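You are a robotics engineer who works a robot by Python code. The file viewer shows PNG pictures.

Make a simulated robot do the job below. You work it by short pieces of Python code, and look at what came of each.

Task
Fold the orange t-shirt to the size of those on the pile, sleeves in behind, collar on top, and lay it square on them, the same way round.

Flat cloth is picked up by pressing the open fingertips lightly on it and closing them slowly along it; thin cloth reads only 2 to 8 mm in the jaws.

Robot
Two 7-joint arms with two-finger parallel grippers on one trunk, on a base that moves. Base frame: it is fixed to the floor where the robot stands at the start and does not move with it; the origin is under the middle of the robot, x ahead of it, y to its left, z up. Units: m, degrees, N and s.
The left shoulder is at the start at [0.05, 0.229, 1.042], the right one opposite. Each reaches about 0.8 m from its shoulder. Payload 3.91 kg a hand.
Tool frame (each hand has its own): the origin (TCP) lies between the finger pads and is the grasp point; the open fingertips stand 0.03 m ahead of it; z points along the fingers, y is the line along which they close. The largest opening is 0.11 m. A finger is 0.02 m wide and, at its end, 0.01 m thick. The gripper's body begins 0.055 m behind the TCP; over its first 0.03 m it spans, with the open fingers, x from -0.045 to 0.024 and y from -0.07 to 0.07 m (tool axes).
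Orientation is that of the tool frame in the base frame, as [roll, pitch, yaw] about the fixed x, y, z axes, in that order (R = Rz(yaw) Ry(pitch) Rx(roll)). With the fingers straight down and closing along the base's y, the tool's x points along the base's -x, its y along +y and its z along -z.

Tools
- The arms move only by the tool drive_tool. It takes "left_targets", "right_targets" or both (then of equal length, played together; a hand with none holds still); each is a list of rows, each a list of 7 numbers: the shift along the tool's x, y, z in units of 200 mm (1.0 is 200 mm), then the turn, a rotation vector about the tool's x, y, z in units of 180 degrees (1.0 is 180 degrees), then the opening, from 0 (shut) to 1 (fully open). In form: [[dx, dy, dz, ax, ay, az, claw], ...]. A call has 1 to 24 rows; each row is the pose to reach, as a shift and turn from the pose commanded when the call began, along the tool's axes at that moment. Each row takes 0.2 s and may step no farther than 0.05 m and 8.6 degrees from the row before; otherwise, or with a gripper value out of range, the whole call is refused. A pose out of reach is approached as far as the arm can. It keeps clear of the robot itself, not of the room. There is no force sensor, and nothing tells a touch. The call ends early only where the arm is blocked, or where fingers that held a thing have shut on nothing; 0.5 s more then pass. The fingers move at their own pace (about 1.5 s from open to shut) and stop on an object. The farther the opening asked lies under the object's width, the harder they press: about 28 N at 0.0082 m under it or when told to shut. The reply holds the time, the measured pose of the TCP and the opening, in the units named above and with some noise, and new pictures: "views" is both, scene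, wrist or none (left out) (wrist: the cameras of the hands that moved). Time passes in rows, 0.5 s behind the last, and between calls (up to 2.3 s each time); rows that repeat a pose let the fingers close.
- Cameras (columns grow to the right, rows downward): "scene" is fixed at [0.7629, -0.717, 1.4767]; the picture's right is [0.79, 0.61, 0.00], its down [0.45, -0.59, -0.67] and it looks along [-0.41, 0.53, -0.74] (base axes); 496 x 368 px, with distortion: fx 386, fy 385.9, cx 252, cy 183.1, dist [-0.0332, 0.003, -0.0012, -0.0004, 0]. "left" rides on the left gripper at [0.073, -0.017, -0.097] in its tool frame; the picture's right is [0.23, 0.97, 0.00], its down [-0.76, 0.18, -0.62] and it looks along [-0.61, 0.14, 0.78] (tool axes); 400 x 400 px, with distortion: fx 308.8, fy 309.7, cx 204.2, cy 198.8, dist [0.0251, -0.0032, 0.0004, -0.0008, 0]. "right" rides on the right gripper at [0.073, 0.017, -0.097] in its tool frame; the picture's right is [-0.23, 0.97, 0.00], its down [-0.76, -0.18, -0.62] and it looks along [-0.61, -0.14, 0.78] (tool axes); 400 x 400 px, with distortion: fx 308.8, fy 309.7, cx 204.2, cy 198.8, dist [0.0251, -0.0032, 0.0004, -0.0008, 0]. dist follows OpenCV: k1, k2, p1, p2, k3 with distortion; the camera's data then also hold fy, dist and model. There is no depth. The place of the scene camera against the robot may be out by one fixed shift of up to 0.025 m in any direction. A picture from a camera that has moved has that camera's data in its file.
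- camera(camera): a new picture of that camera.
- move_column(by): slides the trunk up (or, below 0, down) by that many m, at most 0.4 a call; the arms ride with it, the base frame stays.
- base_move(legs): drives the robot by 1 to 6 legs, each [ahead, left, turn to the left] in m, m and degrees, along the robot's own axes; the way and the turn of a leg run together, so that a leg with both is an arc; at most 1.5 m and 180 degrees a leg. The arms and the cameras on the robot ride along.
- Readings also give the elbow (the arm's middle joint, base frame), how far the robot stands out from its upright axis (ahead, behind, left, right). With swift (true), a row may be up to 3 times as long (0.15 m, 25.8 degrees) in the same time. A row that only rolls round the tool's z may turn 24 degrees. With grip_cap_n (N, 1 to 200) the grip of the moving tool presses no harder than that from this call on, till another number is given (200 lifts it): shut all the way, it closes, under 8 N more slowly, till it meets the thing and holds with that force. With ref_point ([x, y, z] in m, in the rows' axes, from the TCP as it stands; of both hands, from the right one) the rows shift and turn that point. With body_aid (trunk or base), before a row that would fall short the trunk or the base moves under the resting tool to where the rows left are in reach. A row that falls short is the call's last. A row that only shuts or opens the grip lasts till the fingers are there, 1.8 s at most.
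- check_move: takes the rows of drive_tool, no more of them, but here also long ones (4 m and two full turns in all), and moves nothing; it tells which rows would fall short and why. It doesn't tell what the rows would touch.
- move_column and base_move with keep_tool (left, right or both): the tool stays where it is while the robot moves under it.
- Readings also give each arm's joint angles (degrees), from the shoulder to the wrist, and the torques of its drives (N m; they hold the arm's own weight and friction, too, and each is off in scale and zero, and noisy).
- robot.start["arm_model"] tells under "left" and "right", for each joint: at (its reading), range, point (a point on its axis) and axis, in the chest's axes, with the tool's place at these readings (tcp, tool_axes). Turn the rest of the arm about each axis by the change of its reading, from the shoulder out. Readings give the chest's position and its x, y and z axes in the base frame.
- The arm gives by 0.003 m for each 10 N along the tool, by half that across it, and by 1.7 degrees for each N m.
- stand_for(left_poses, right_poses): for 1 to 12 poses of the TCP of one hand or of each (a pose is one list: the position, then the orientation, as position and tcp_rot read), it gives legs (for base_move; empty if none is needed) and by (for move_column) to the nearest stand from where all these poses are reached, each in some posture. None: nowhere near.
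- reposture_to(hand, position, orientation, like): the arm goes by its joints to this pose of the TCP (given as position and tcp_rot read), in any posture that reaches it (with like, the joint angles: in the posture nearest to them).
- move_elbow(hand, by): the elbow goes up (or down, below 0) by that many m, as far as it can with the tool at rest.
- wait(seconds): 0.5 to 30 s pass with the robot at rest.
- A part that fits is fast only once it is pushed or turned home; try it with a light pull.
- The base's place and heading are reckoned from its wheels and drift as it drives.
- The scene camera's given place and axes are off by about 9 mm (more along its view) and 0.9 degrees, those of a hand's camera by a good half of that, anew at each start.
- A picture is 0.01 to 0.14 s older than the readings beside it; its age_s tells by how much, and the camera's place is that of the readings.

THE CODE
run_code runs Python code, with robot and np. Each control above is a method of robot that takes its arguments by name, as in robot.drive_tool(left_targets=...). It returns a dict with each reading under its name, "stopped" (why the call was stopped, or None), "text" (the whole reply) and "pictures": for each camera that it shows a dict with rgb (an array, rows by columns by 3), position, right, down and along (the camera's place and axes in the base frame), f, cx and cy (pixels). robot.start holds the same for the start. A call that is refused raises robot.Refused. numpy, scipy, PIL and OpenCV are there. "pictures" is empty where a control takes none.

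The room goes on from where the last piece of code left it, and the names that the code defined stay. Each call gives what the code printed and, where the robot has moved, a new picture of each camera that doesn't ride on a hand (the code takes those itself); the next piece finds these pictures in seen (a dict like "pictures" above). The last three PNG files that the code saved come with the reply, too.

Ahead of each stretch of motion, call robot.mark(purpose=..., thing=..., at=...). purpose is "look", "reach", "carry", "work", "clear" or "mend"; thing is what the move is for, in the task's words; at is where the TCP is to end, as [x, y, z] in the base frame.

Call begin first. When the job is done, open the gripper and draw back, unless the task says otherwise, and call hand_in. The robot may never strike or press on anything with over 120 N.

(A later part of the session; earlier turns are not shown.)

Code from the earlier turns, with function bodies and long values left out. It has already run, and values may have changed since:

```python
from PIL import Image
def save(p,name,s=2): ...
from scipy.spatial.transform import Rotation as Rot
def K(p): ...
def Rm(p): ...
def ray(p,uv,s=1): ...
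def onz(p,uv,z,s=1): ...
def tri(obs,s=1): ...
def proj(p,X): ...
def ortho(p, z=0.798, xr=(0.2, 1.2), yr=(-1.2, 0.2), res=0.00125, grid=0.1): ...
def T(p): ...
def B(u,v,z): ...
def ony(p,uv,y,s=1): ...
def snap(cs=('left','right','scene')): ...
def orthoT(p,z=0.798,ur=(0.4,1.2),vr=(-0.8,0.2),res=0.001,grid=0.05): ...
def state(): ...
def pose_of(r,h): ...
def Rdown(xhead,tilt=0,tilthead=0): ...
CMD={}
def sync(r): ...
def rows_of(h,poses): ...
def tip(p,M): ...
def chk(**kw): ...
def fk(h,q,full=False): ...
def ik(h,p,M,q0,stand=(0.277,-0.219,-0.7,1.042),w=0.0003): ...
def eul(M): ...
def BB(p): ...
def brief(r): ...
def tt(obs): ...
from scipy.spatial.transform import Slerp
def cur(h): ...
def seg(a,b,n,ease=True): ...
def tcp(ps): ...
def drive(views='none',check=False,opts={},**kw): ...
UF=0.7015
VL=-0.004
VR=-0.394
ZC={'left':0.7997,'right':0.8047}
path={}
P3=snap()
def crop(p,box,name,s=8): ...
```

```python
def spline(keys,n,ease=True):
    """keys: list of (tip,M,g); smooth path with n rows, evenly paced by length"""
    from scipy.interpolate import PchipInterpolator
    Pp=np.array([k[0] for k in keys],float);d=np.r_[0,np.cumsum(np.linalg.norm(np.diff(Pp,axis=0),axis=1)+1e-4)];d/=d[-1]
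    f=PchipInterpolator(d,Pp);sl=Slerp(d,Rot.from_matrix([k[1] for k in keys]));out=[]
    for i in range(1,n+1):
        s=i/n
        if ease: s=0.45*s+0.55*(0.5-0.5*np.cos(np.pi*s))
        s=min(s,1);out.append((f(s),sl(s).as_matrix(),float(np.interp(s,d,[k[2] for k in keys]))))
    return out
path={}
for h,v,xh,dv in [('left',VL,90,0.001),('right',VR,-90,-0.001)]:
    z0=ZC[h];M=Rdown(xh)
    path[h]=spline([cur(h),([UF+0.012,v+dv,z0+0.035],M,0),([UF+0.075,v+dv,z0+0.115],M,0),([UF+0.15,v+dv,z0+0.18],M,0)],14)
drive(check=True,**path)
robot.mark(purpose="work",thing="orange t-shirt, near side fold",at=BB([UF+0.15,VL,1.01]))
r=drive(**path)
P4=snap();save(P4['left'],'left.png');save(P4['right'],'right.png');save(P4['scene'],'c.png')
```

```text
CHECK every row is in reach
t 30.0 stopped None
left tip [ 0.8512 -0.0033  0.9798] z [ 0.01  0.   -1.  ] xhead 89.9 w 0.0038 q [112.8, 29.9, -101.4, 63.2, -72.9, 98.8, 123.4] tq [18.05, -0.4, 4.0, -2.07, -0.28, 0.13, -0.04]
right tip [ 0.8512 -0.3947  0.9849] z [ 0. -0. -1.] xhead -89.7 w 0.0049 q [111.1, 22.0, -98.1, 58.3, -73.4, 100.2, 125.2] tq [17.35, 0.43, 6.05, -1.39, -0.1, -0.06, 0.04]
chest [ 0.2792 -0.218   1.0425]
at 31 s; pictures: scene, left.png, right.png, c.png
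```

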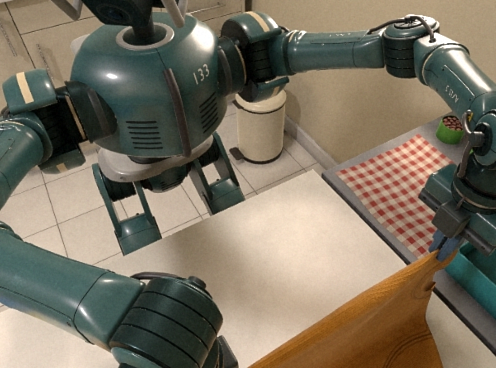

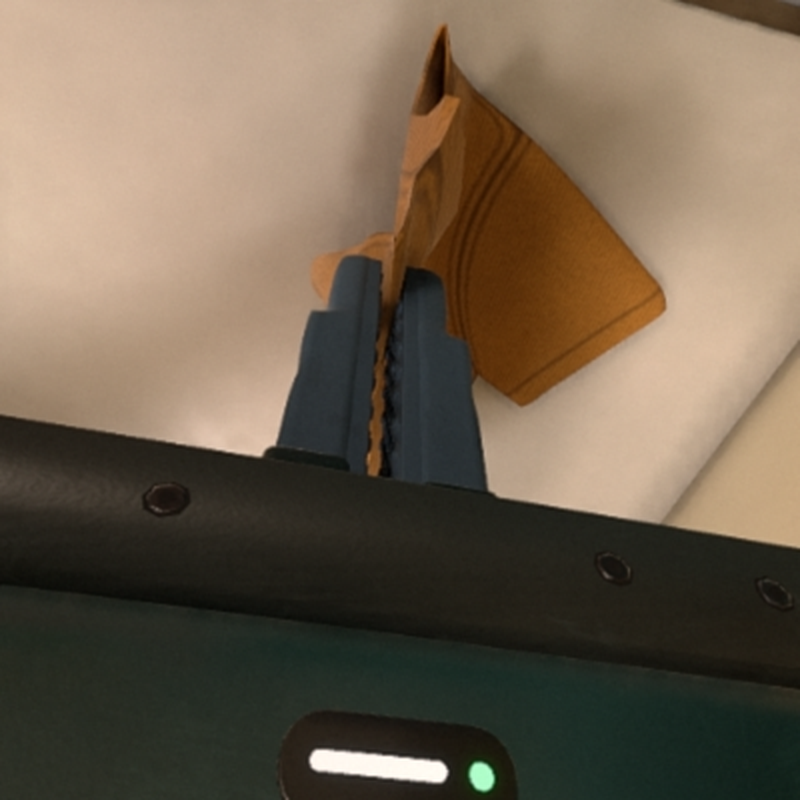

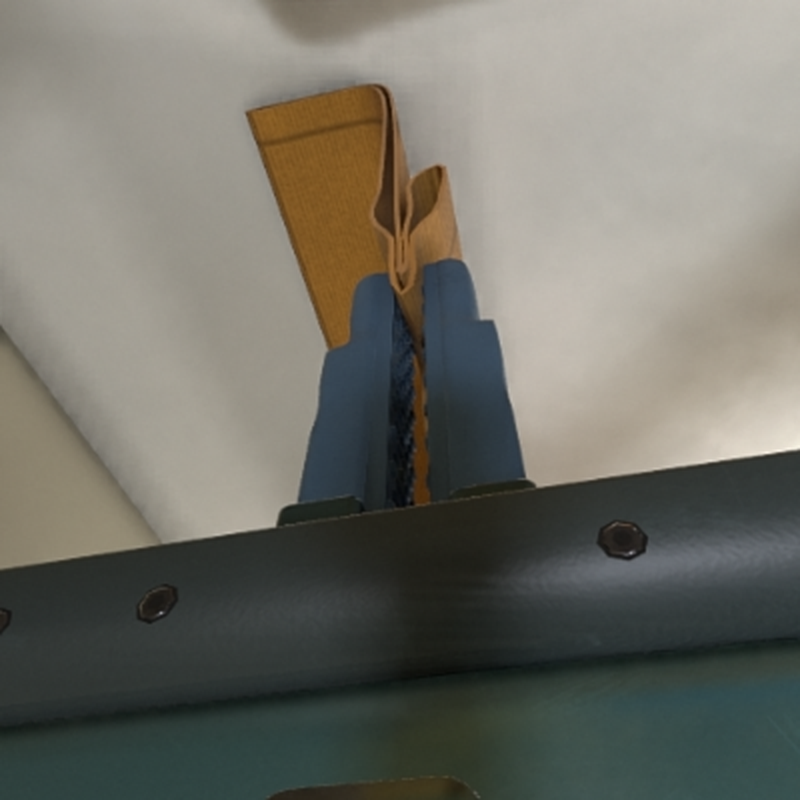

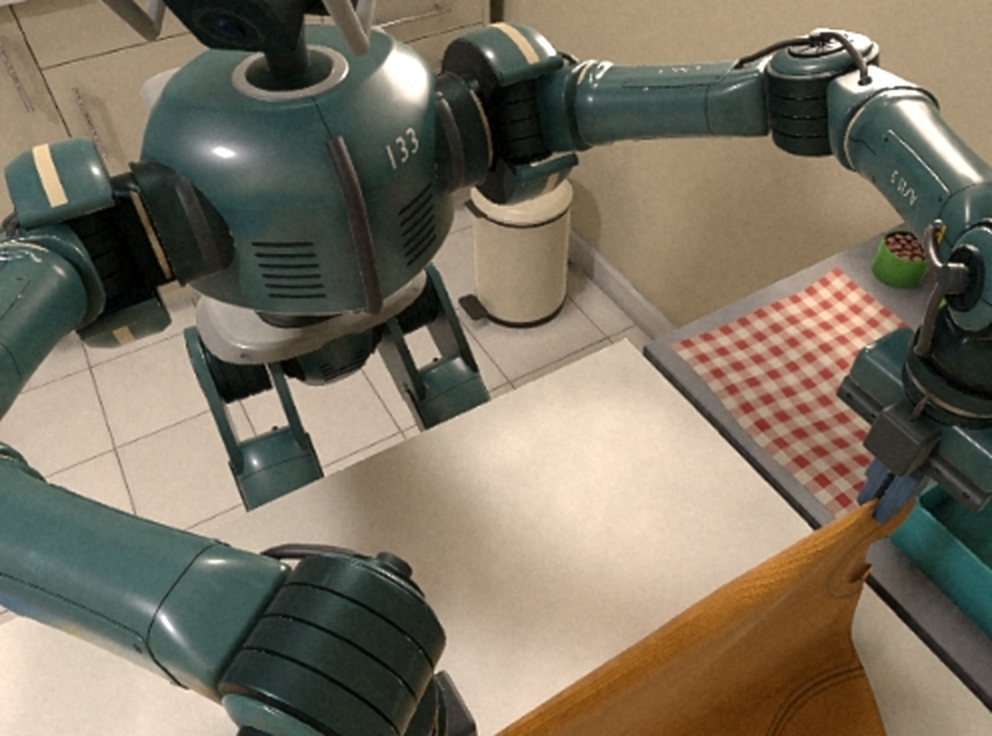

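```python
L4,R4=P4['left'],P4['right']
print('far hem',T(onz(R4,(247,110),0.80,2)),'far side',T(onz(R4,(328,345),0.80,2)))
print('far slv',T(onz(L4,(665,297),0.80,2)),T(onz(L4,(521,405),0.80,2)),'pit',T(onz(L4,(476,377),0.80,2)))
for z in [0.82,0.84,0.87,0.9]: print(z,T(onz(L4,(312,265),z,2)),T(onz(L4,(380,235),z,2)))
for z in [0.92,0.93,0.94]: print(z,T(onz(R4,(443,166),z,2)))
crop(L4,(130,0,270,170),'a.png',6)
```

```text
far hem [ 0.9256 -0.4106  0.8   ] far side [ 0.9284 -0.2766  0.8   ]
far slv [ 1.0164 -0.0652  0.8   ] [ 0.9636 -0.1573  0.8   ] pit [ 0.9288 -0.1423  0.8   ]
0.82 [ 0.8209 -0.0792  0.82  ] [ 0.8513 -0.0559  0.82  ]
0.84 [ 0.8219 -0.0688  0.84  ] [ 0.8501 -0.0471  0.84  ]
0.87 [ 0.8232 -0.0532  0.87  ] [ 0.8483 -0.0339  0.87  ]
0.9 [ 0.8246 -0.0376  0.9   ] [ 0.8466 -0.0208  0.9   ]
0.92 [ 0.8381 -0.4047  0.92  ]
0.93 [ 0.8379 -0.408   0.93  ]
0.94 [ 0.8377 -0.4113  0.94  ]
at 31 s; pictures: a.png
```

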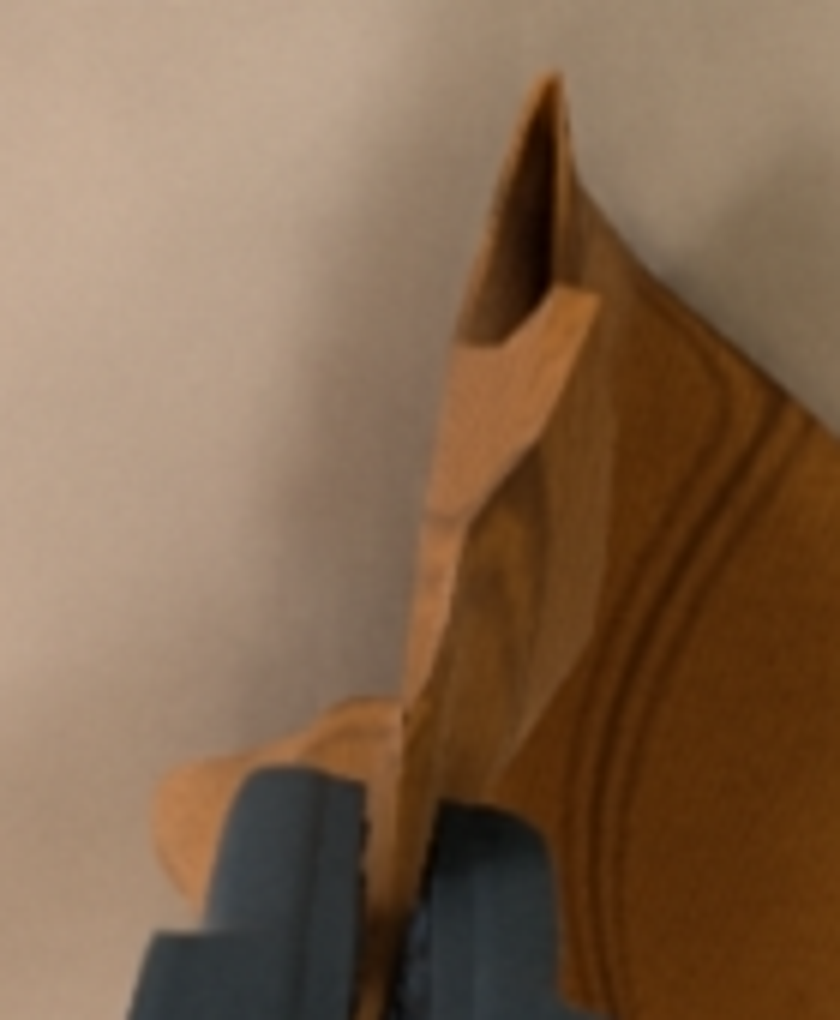

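```python
path={}
for h,v,xh,xe,dv in [('left',VL,90,90,0.001),('right',VR,-90,-83,-0.001)]:
    z0=ZC[h];vv=v+dv
    path[h]=spline([cur(h),([0.824,vv,z0+0.145],Rdown(xh,3),0),([0.76,vv,z0+0.088],Rdown((xh+xe)/2,9),0),([0.70,vv,z0+0.034],Rdown(xe,15),0),([0.674,vv,z0+0.013],Rdown(xe,18),0)],16)
c=drive(check=True,**path)
if 'every row' in c['text']:
    robot.mark(purpose="work",thing="orange t-shirt, near side fold",at=BB([0.665,VL,0.841]))
    r=drive(**path)
    P5=snap();save(P5['left'],'left.png');save(P5['right'],'right.png');save(P5['scene'],'c.png')
```

```text
CHECK every row is in reach
t 34.7 stopped None
left tip [ 0.6738 -0.0033  0.8131] z [ 0.31 -0.   -0.95] xhead 90.0 w 0.0038 q [107.3, 61.1, -113.7, 134.3, -107.8, 73.4, 166.7] tq [9.08, -1.77, 4.47, -0.84, -0.42, 0.12, -0.02]
right tip [ 0.6739 -0.3951  0.8177] z [ 0.31  0.   -0.95] xhead -83.2 w 0.0049 q [104.7, 50.8, -109.3, 131.7, -106.3, 74.9, 165.5] tq [10.87, -1.8, 6.88, -0.59, -0.14, 0.05, -0.03]
chest [ 0.2792 -0.2179  1.0419]
at 37 s; pictures: scene, left.png, right.png, c.png
```

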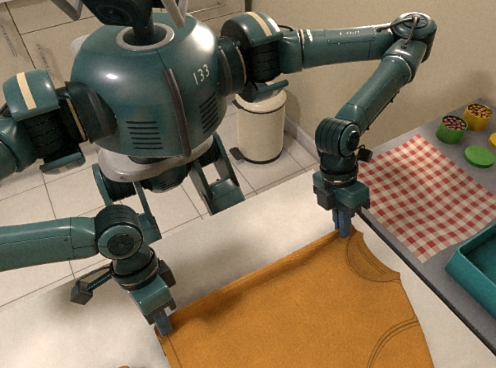

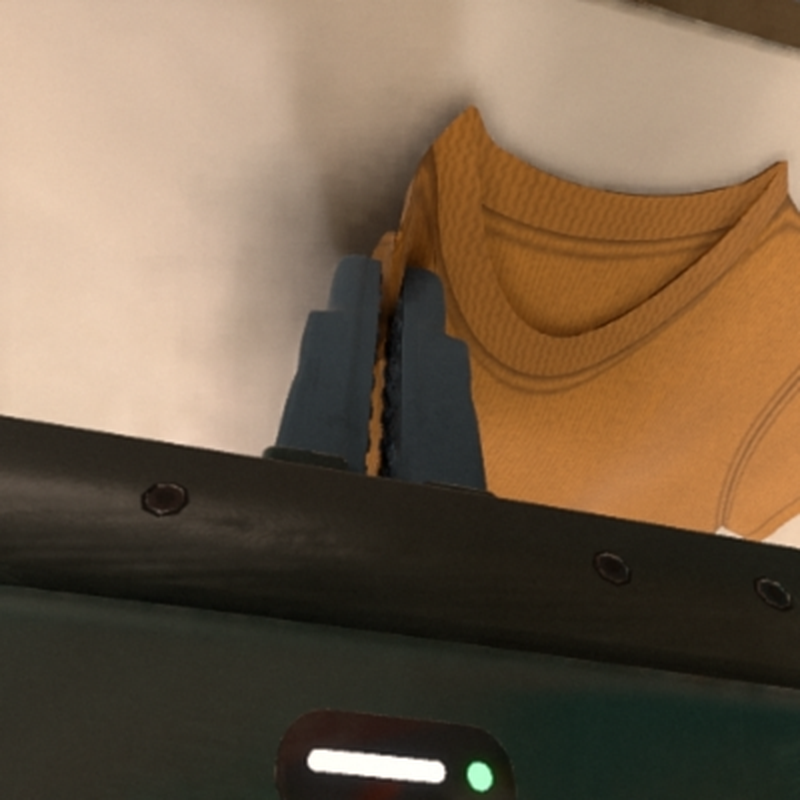

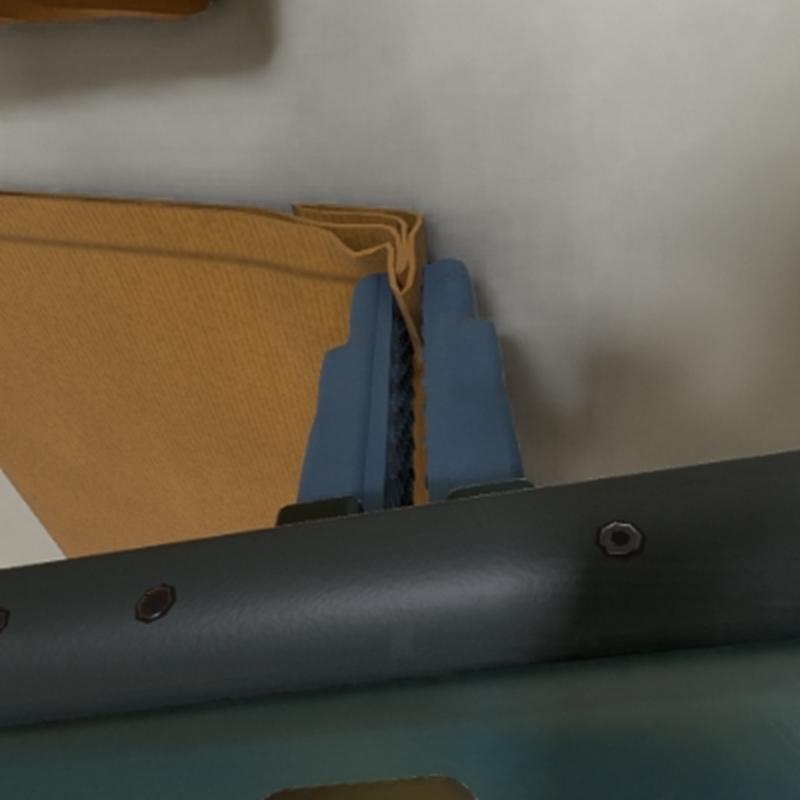

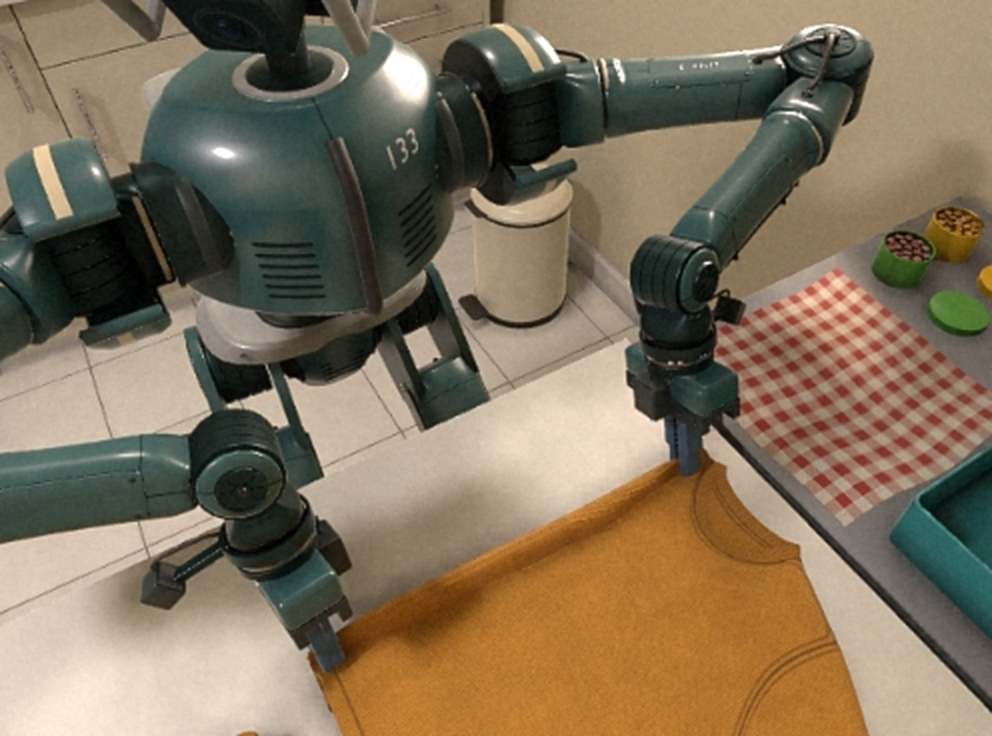

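```python
path={}
for h,v,xh,xe,dv in [('left',VL,90,90,0.001),('right',VR,-90,-83,-0.001)]:
    z0=ZC[h];vv=v+dv
    a=(np.array([0.664,vv,z0+0.013]),Rdown(xe,16),0.24)
    b=(np.array([0.652,vv,z0+0.022]),Rdown(xe,12),0.34)
    path[h]=seg(cur(h),a,3,False)+seg(a,b,2,False)+spline([b,([0.648,vv,z0+0.05],Rdown(xe,8),0.42),([0.70,vv,z0+0.11],Rdown(xh,3),0.5),([0.80,v,z0+0.16],Rdown(xh),0.5)],11)
c=drive(check=True,**path)
if 'every row' in c['text']:
    robot.mark(purpose="clear",thing="orange t-shirt, near side fold",at=BB([0.65,VL,0.88]))
    r=drive(**{h:p[:8] for h,p in path.items()})
    robot.mark(purpose="reach",thing="orange t-shirt, far fold line",at=BB([0.80,VL,0.99]))
    r=drive(**{h:p[8:] for h,p in path.items()})
    P6=snap()
    Image.fromarray(orthoT(P6['left'],0.802,ur=(0.55,1.1),vr=(-0.55,0.15),res=0.0008)).save('a.png');Image.fromarray(orthoT(P6['right'],0.804,ur=(0.55,1.1),vr=(-0.55,0.15),res=0.0008)).save('b.png');save(P6['scene'],'c.png')
```

```text
CHECK every row is in reach
t 42.0 stopped None
left tip [ 0.653  -0.0031  0.8667] z [ 0.12 -0.   -0.99] xhead 90.1 w 0.0494 q [114.6, 60.0, -108.3, 129.3, -84.9, 82.2, 158.5] tq [10.32, -2.6, 4.3, -1.82, -0.34, 0.13, -0.06]
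right tip [ 0.6534 -0.395   0.8717] z [ 0.12  0.   -0.99] xhead -84.8 w 0.0486 q [110.1, 50.2, -102.3, 126.5, -84.2, 83.3, 159.0] tq [10.22, -1.52, 6.67, -0.93, -0.11, -0.1, 0.04]
chest [ 0.2792 -0.218   1.0422]
t 44.0 stopped None
left tip [ 0.8004 -0.0049  0.96  ] z [ 0. -0. -1.] xhead 90.0 w 0.0547 q [114.2, 38.6, -102.1, 81.8, -71.9, 95.8, 133.0] tq [15.43, -0.71, 4.74, -1.5, -0.27, 0.0, 0.01]
right tip [ 0.8002 -0.3944  0.9645] z [-0.    0.01 -1.  ] xhead -89.8 w 0.054 q [112.1, 31.2, -98.6, 78.2, -71.8, 96.7, 135.6] tq [15.64, -0.45, 7.27, -1.42, -0.04, -0.14, 0.06]
chest [ 0.2792 -0.218   1.0417]
at 44 s; pictures: scene, a.png, b.png, c.png
```

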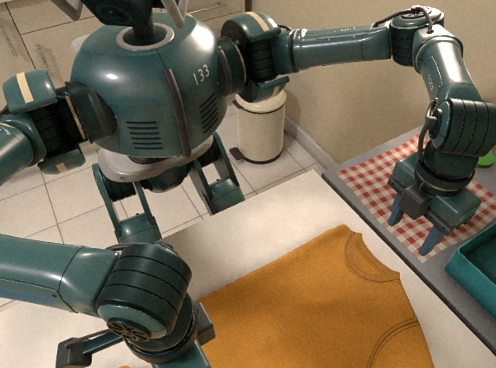

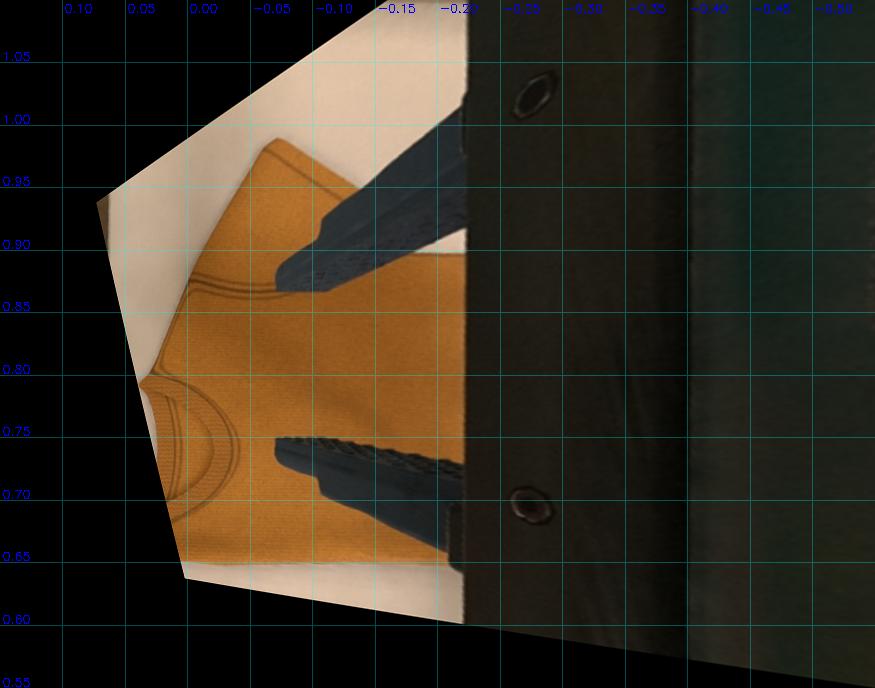

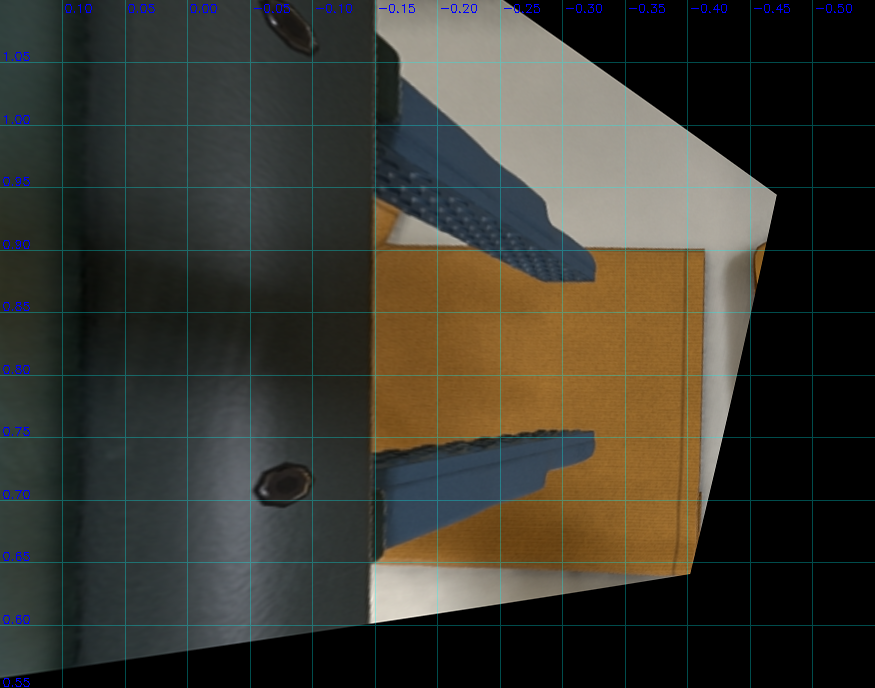

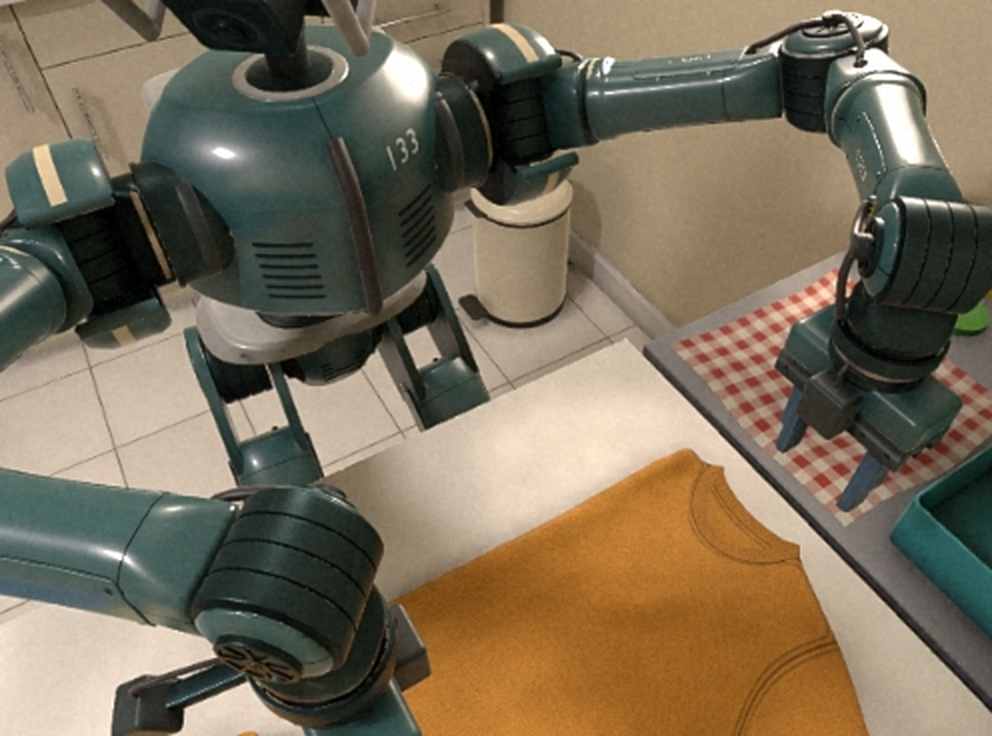

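```python
UP={'left':0.832,'right':0.823};VP={'left':-0.004,'right':-0.396};XH={'left':90,'right':-90}
path={}
for h in UP:
    M=Rdown(XH[h]);a=(np.array([UP[h],VP[h],ZC[h]+0.014]),M,0.5);b=(np.array([UP[h],VP[h],ZC[h]-0.003]),M,0.5)
    path[h]=seg(cur(h),a,7)+seg(a,b,3)
drive(check=True,**path)
robot.mark(purpose="reach",thing="orange t-shirt, far fold line",at=BB([UP['left'],VP['left'],0.827]))
r=drive(**path)
def tipz(r,h):
    p,M=pose_of(r,h);return (p+0.03*M[:,2])[2]
give={h:tipz(r,h)-cur(h)[0][2] for h in UP};print(give)
P7=snap();save(P7['left'],'left.png');save(P7['right'],'right.png')
```

```text
CHECK every row is in reach
t 46.2 stopped None
left tip [ 0.8322 -0.0043  0.8008] z [ 0.01 -0.   -1.  ] xhead 89.9 w 0.0547 q [98.6, 36.0, -108.3, 77.7, -80.3, 78.5, 130.5] tq [11.99, -1.28, 3.28, -1.08, -0.09, -0.17, -0.11]
right tip [ 0.8234 -0.3971  0.806 ] z [ 0.  0. -1.] xhead -90.1 w 0.054 q [97.5, 30.3, -105.3, 77.4, -81.1, 80.1, 134.7] tq [12.34, -1.71, 5.19, -0.71, 0.1, -0.15, -0.01]
chest [ 0.2784 -0.2179  1.0423]
{'left': np.float64(0.004100456924552298), 'right': np.float64(0.004300091385133098)}
at 46 s; pictures: scene, left.png, right.png
```

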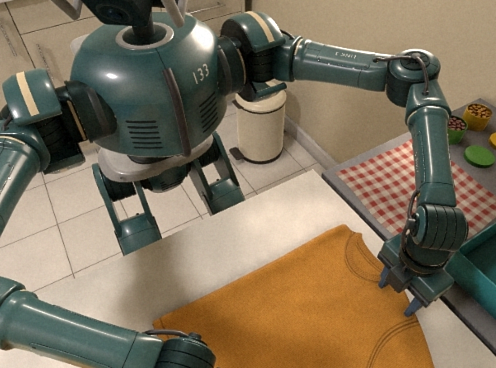

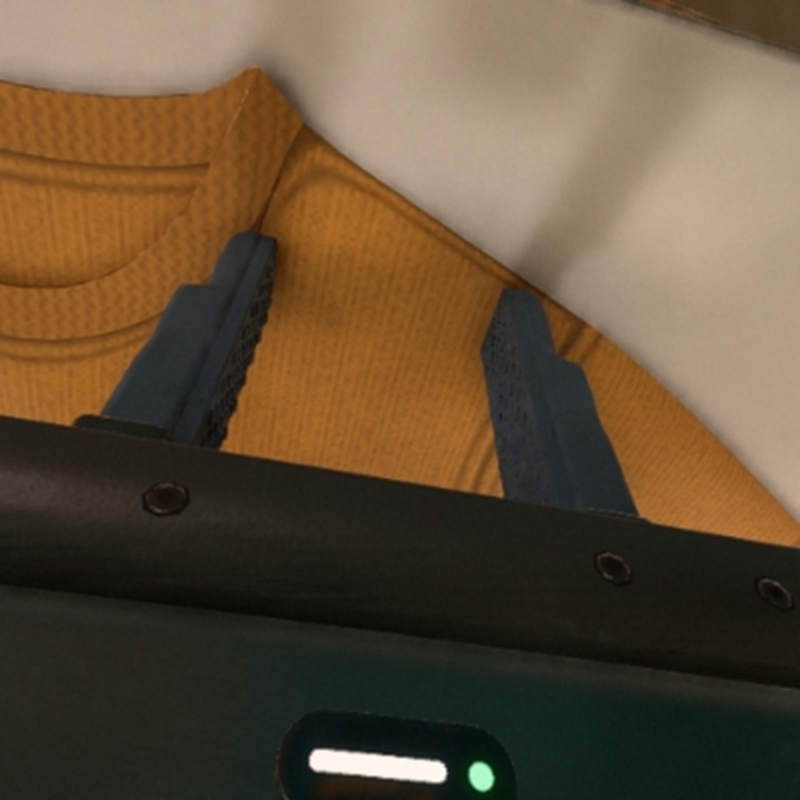

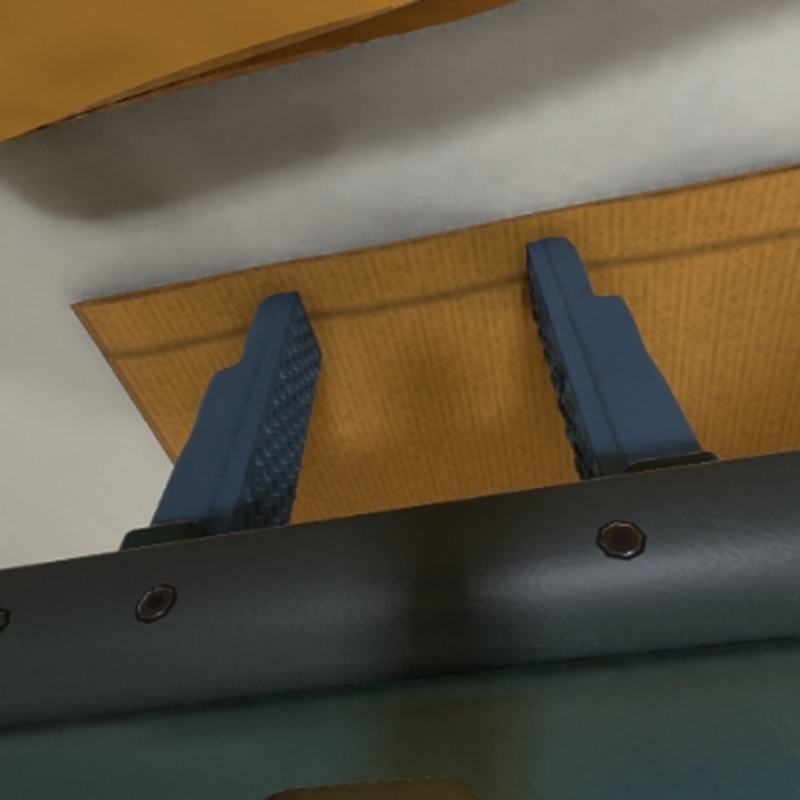

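```python
path={}
for h in UP:
    p,M,g=cur(h);p2=p+[-0.0245,0,0.001]
    b=(p2,M,0.054);path[h]=seg(cur(h),b,13,False)+[(p2,M,0.0)]
robot.mark(purpose="work",thing="orange t-shirt, far side fold",at=BB([UP['left']-0.0245,VP['left'],0.828]))
r=drive(**path)
P7=snap();save(P7['left'],'left.png');save(P7['right'],'right.png');crop(P7['right'],(160,95,250,185),'a.png',10)
```

```text
t 54.2 stopped None
left tip [ 0.8084 -0.005   0.8006] z [ 0. -0. -1.] xhead 90.0 w 0.0034 q [99.7, 39.3, -108.6, 85.3, -81.5, 78.2, 134.7] tq [13.0, -0.44, 3.53, -0.57, -0.04, 0.25, -0.03]
right tip [ 0.7997 -0.3958  0.806 ] z [ 0.01  0.   -1.  ] xhead -89.7 w 0.0061 q [98.4, 33.4, -105.6, 85.1, -82.1, 79.6, 138.9] tq [12.19, -0.96, 5.28, 0.05, 0.24, 0.23, 0.02]
chest [ 0.2789 -0.2179  1.042 ]
at 54 s; pictures: scene, left.png, right.png, a.png
```

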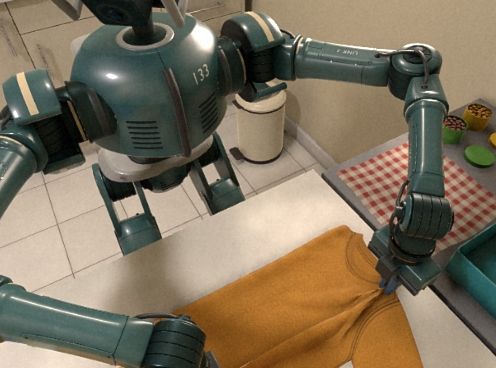

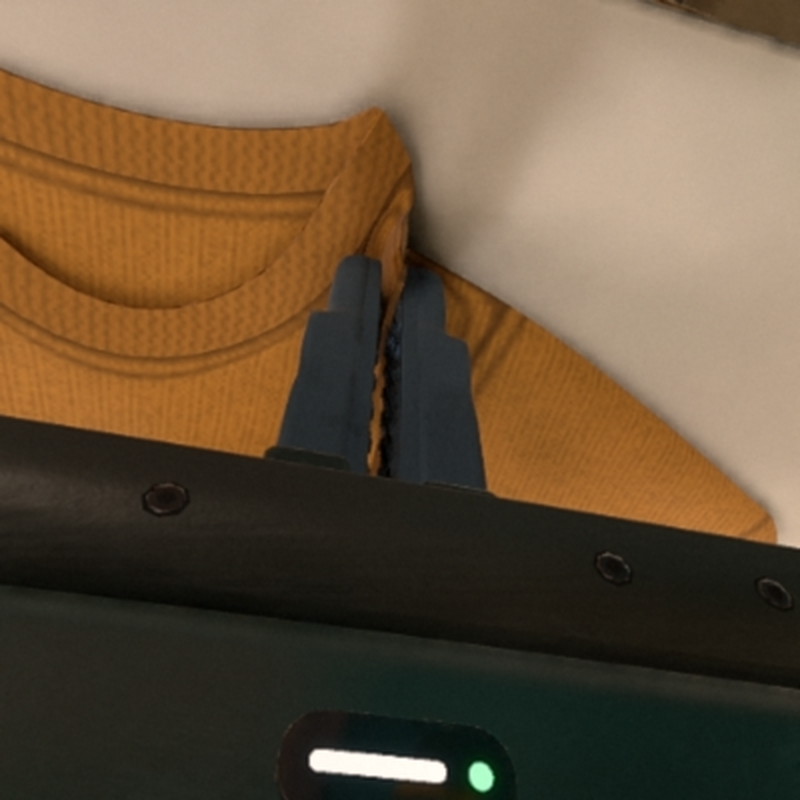

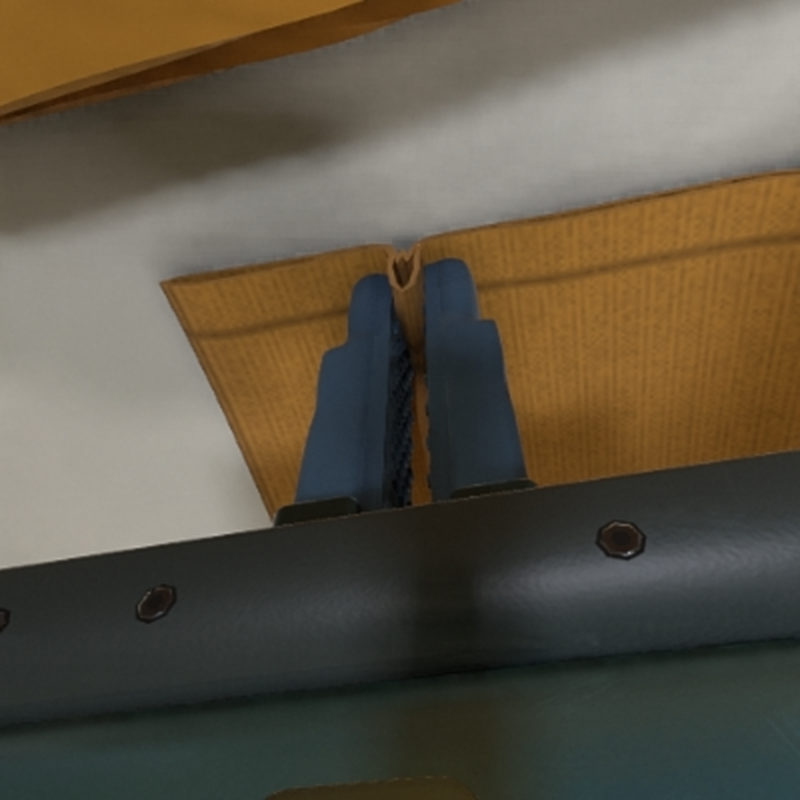

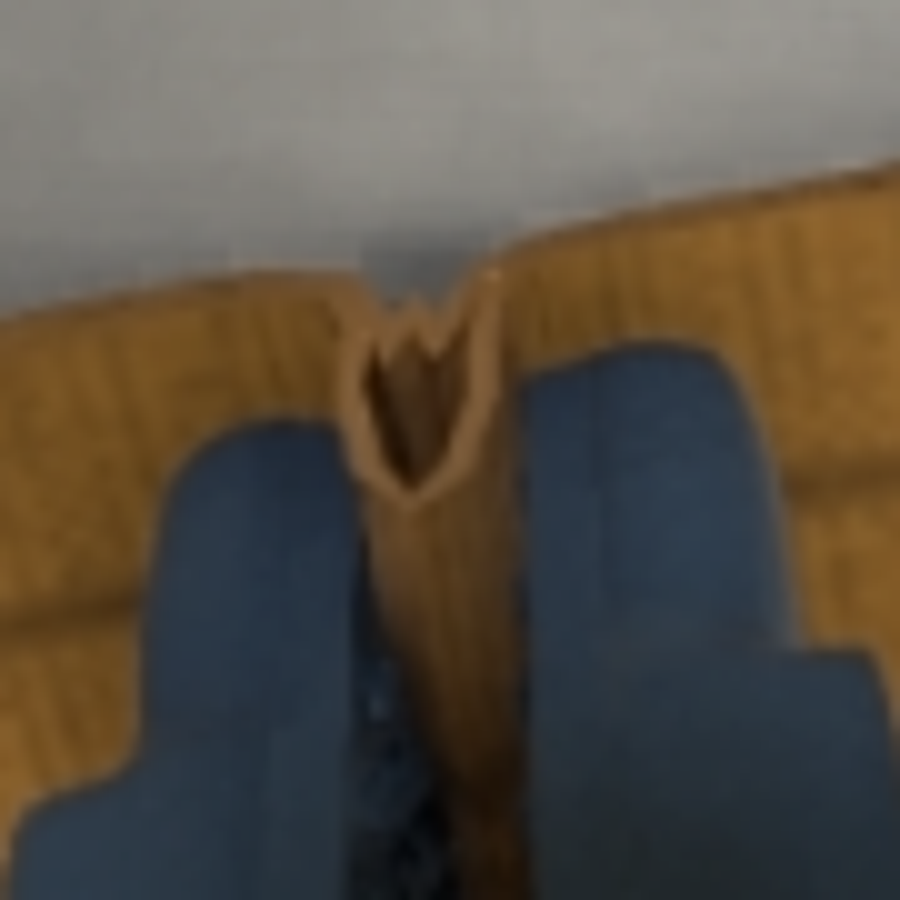

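```python
NF={'left':0.654,'right':0.644}
path={}
for h,dv in [('left',0.001),('right',-0.001)]:
    z0=ZC[h]+0.001;M=Rdown(XH[h]);v=VP[h]+dv;n=NF[h];p,_,_=cur(h)
    path[h]=spline([(p,M,0),([n+0.142,v,z0+0.032],M,0),([n+0.092,v,z0+0.103],M,0),([n+0.04,v,z0+0.145],M,0),([n+0.008,v,z0+0.158],M,0)],14)
c=drive(check=True,**path)
if 'every row' in c['text']:
    robot.mark(purpose="work",thing="orange t-shirt, far side fold",at=BB([0.662,VL,0.989]))
    r=drive(**path)
    P8=snap();save(P8['left'],'left.png');save(P8['right'],'right.png');save(P8['scene'],'c.png')
```

```text
CHECK every row is in reach
t 57.4 stopped None
left tip [ 0.6618 -0.0035  0.9591] z [-0. -0. -1.] xhead 90.1 w 0.0034 q [121.3, 54.9, -100.5, 116.0, -67.1, 96.1, 151.7] tq [11.14, -2.14, 4.68, -3.21, -0.18, 0.33, -0.06]
right tip [ 0.6519 -0.3971  0.9636] z [ 0.  0. -1.] xhead -90.0 w 0.0057 q [118.7, 47.5, -96.1, 115.7, -66.1, 95.1, 157.4] tq [11.23, -2.99, 6.81, -2.85, 0.02, 0.33, 0.01]
chest [ 0.2792 -0.2181  1.0419]
at 58 s; pictures: scene, left.png, right.png, c.png
```

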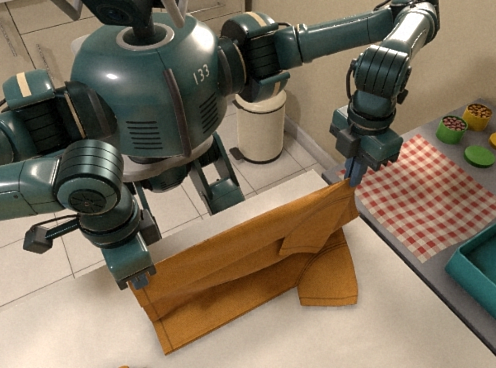

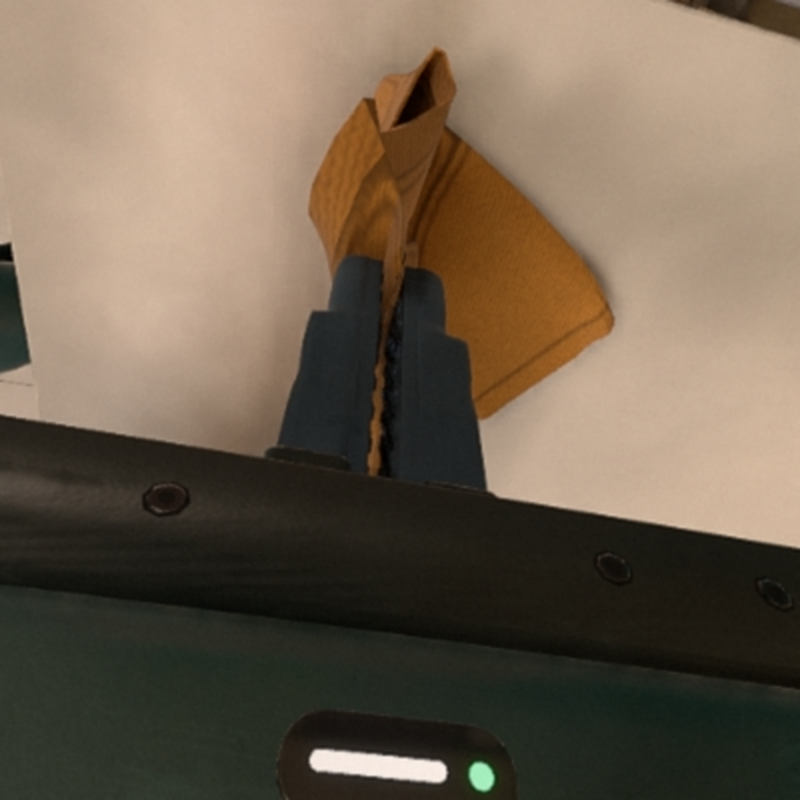

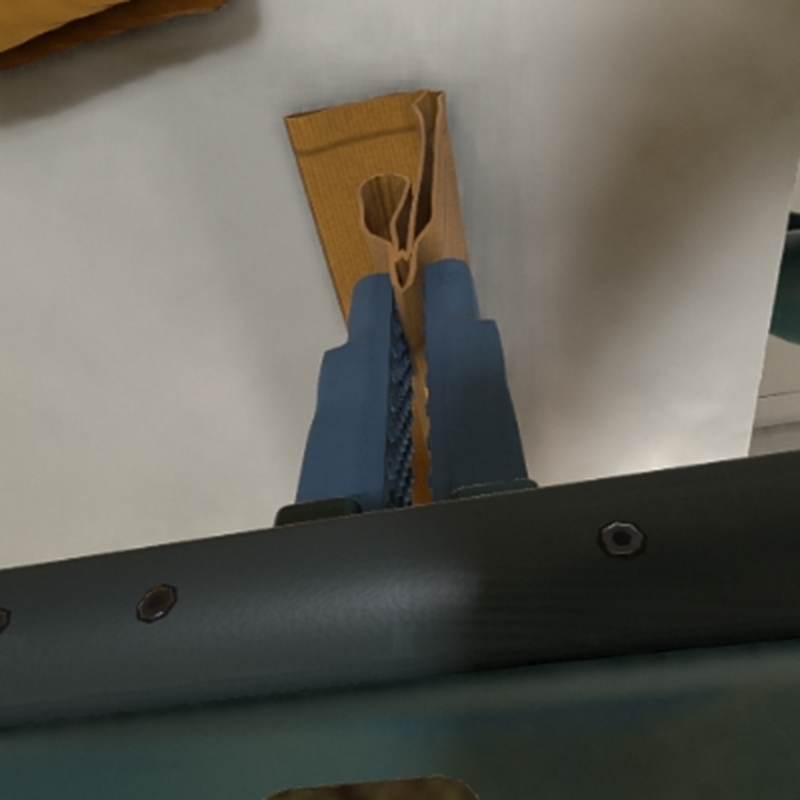

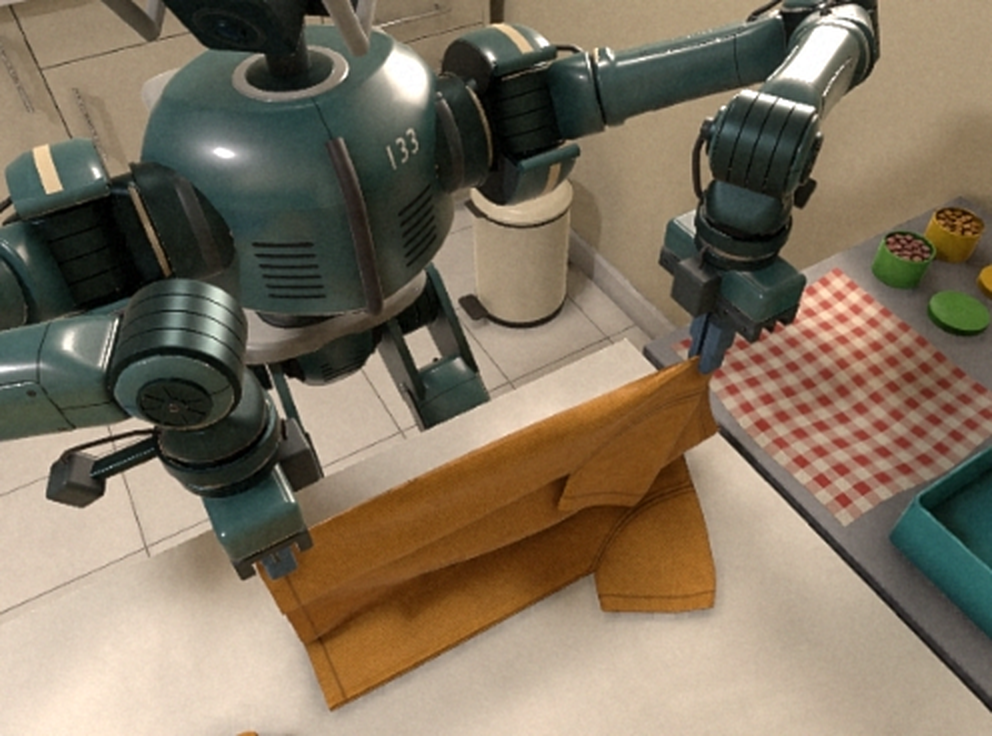

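```python
L8,R8,S8=P8['left'],P8['right'],P8['scene']
print('hem corner R',T(onz(R8,(285,117),0.802,2)),'edge',T(onz(R8,(347,328),0.802,2)),'S',T(onz(S8,(332,709),0.80,2)),'pit S',T(onz(S8,(594,572),0.80,2)))
print('slv L',T(onz(L8,(613,320),0.802,2)),T(onz(L8,(485,418),0.802,2)),'S',T(onz(S8,(715,606),0.80,2)),T(onz(S8,(601,610),0.80,2)))
print('bend R',T(onz(R8,(443,92),0.803,2)))
for u in [0.66,0.68,0.70]:
    o,d=ray(S8,(560,511),2);o=T(o);d=T(d);print('far slv corner',o+d*(u-o[0])/d[0]);o,d=ray(S8,(640,503),2);o=T(o);d=T(d);print('    tip',o+d*(u-o[0])/d[0])
crop(S8,(230,160,380,320),'a.png',6)
```

```text
hem corner R [ 0.7044 -0.4105  0.802 ] edge [ 0.7093 -0.3007  0.802 ] S [ 0.7079 -0.405   0.8   ] pit S [ 0.7187 -0.1408  0.8   ]
slv L [ 0.7906 -0.0729  0.802 ] [ 0.7451 -0.1542  0.802 ] S [ 0.8053 -0.065   0.8   ] [ 0.7533 -0.1576  0.8   ]
bend R [ 0.6352 -0.4049  0.803 ]
far slv corner [ 0.66   -0.1425  0.8295]
    tip [ 0.66   -0.0324  0.7524]
far slv corner [ 0.68   -0.1586  0.8712]
    tip [ 0.68   -0.0556  0.7991]
far slv corner [ 0.7    -0.1747  0.9129]
    tip [ 0.7    -0.0788  0.8458]
at 58 s; pictures: a.png
```

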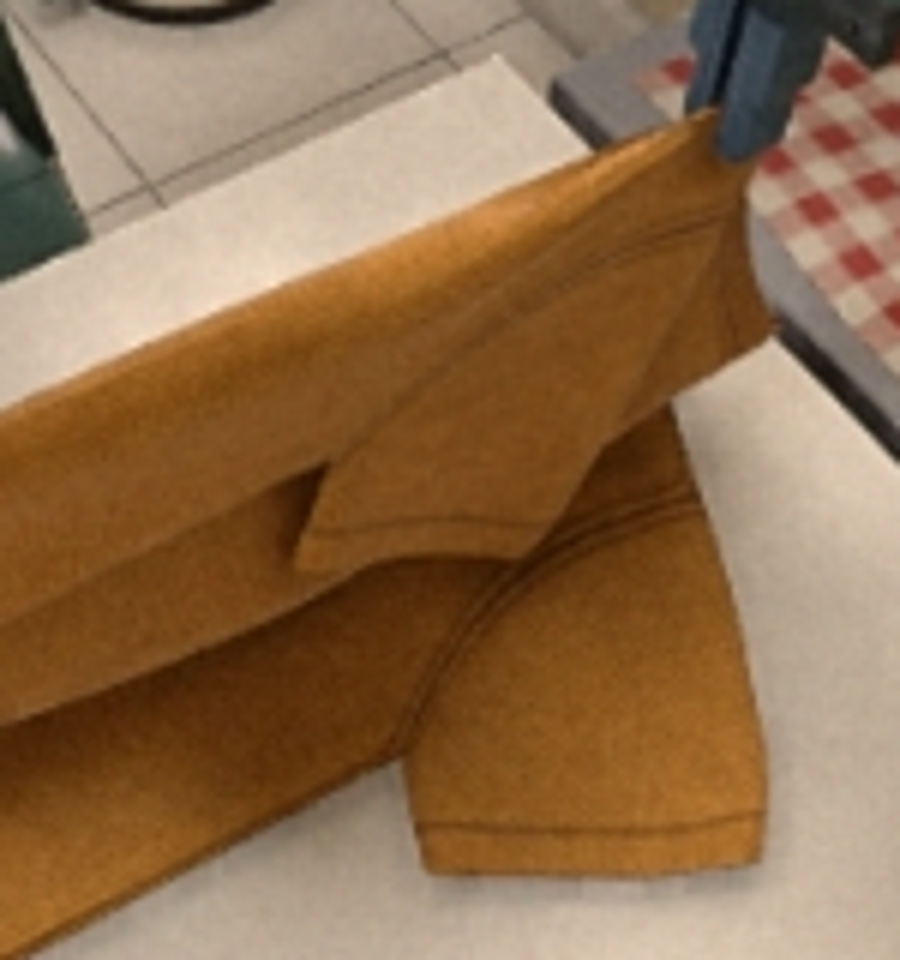

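```python
path={}
for h,dv,ue in [('left',0.001,0.792),('right',-0.001,0.783)]:
    z0=ZC[h]+0.001;xh=XH[h];v=VP[h]+dv;p,M,_=cur(h);u0=p[0]
    a=(np.array([u0-0.012,v,z0+0.144]),Rdown(xh,5,180),0)
    path[h]=seg(cur(h),a,3)+spline([a,([u0+0.016,v,z0+0.13],Rdown(xh,7,180),0),([u0+0.07,v,z0+0.087],Rdown(xh,11,180),0),([ue-0.018,v,z0+0.037],Rdown(xh,16,180),0),([ue,v,z0+0.014],Rdown(xh,18,180),0)],15)
c=drive(check=True,**path)
if 'every row' in c['text']:
    robot.mark(purpose="work",thing="orange t-shirt, far side fold",at=BB([0.801,VL,0.843]))
    r=drive(**path)
    P9=snap();save(P9['left'],'left.png');save(P9['right'],'right.png');save(P9['scene'],'c.png')
```

```text
CHECK every row is in reach
t 62.1 stopped None
left tip [ 0.7922 -0.0038  0.8142] z [-0.31  0.   -0.95] xhead 90.0 w 0.0034 q [97.9, 31.4, -108.1, 68.1, -68.1, 94.5, 124.9] tq [17.42, 0.03, 4.76, -1.29, -0.04, 0.4, -0.06]
right tip [ 0.7831 -0.3971  0.8196] z [-0.31 -0.   -0.95] xhead -90.0 w 0.0057 q [97.0, 26.1, -105.3, 68.3, -68.3, 94.9, 129.3] tq [17.5, -0.09, 6.96, -0.78, 0.07, 0.32, 0.04]
chest [ 0.2792 -0.2181  1.0419]
at 62 s; pictures: scene, left.png, right.png, c.png
```

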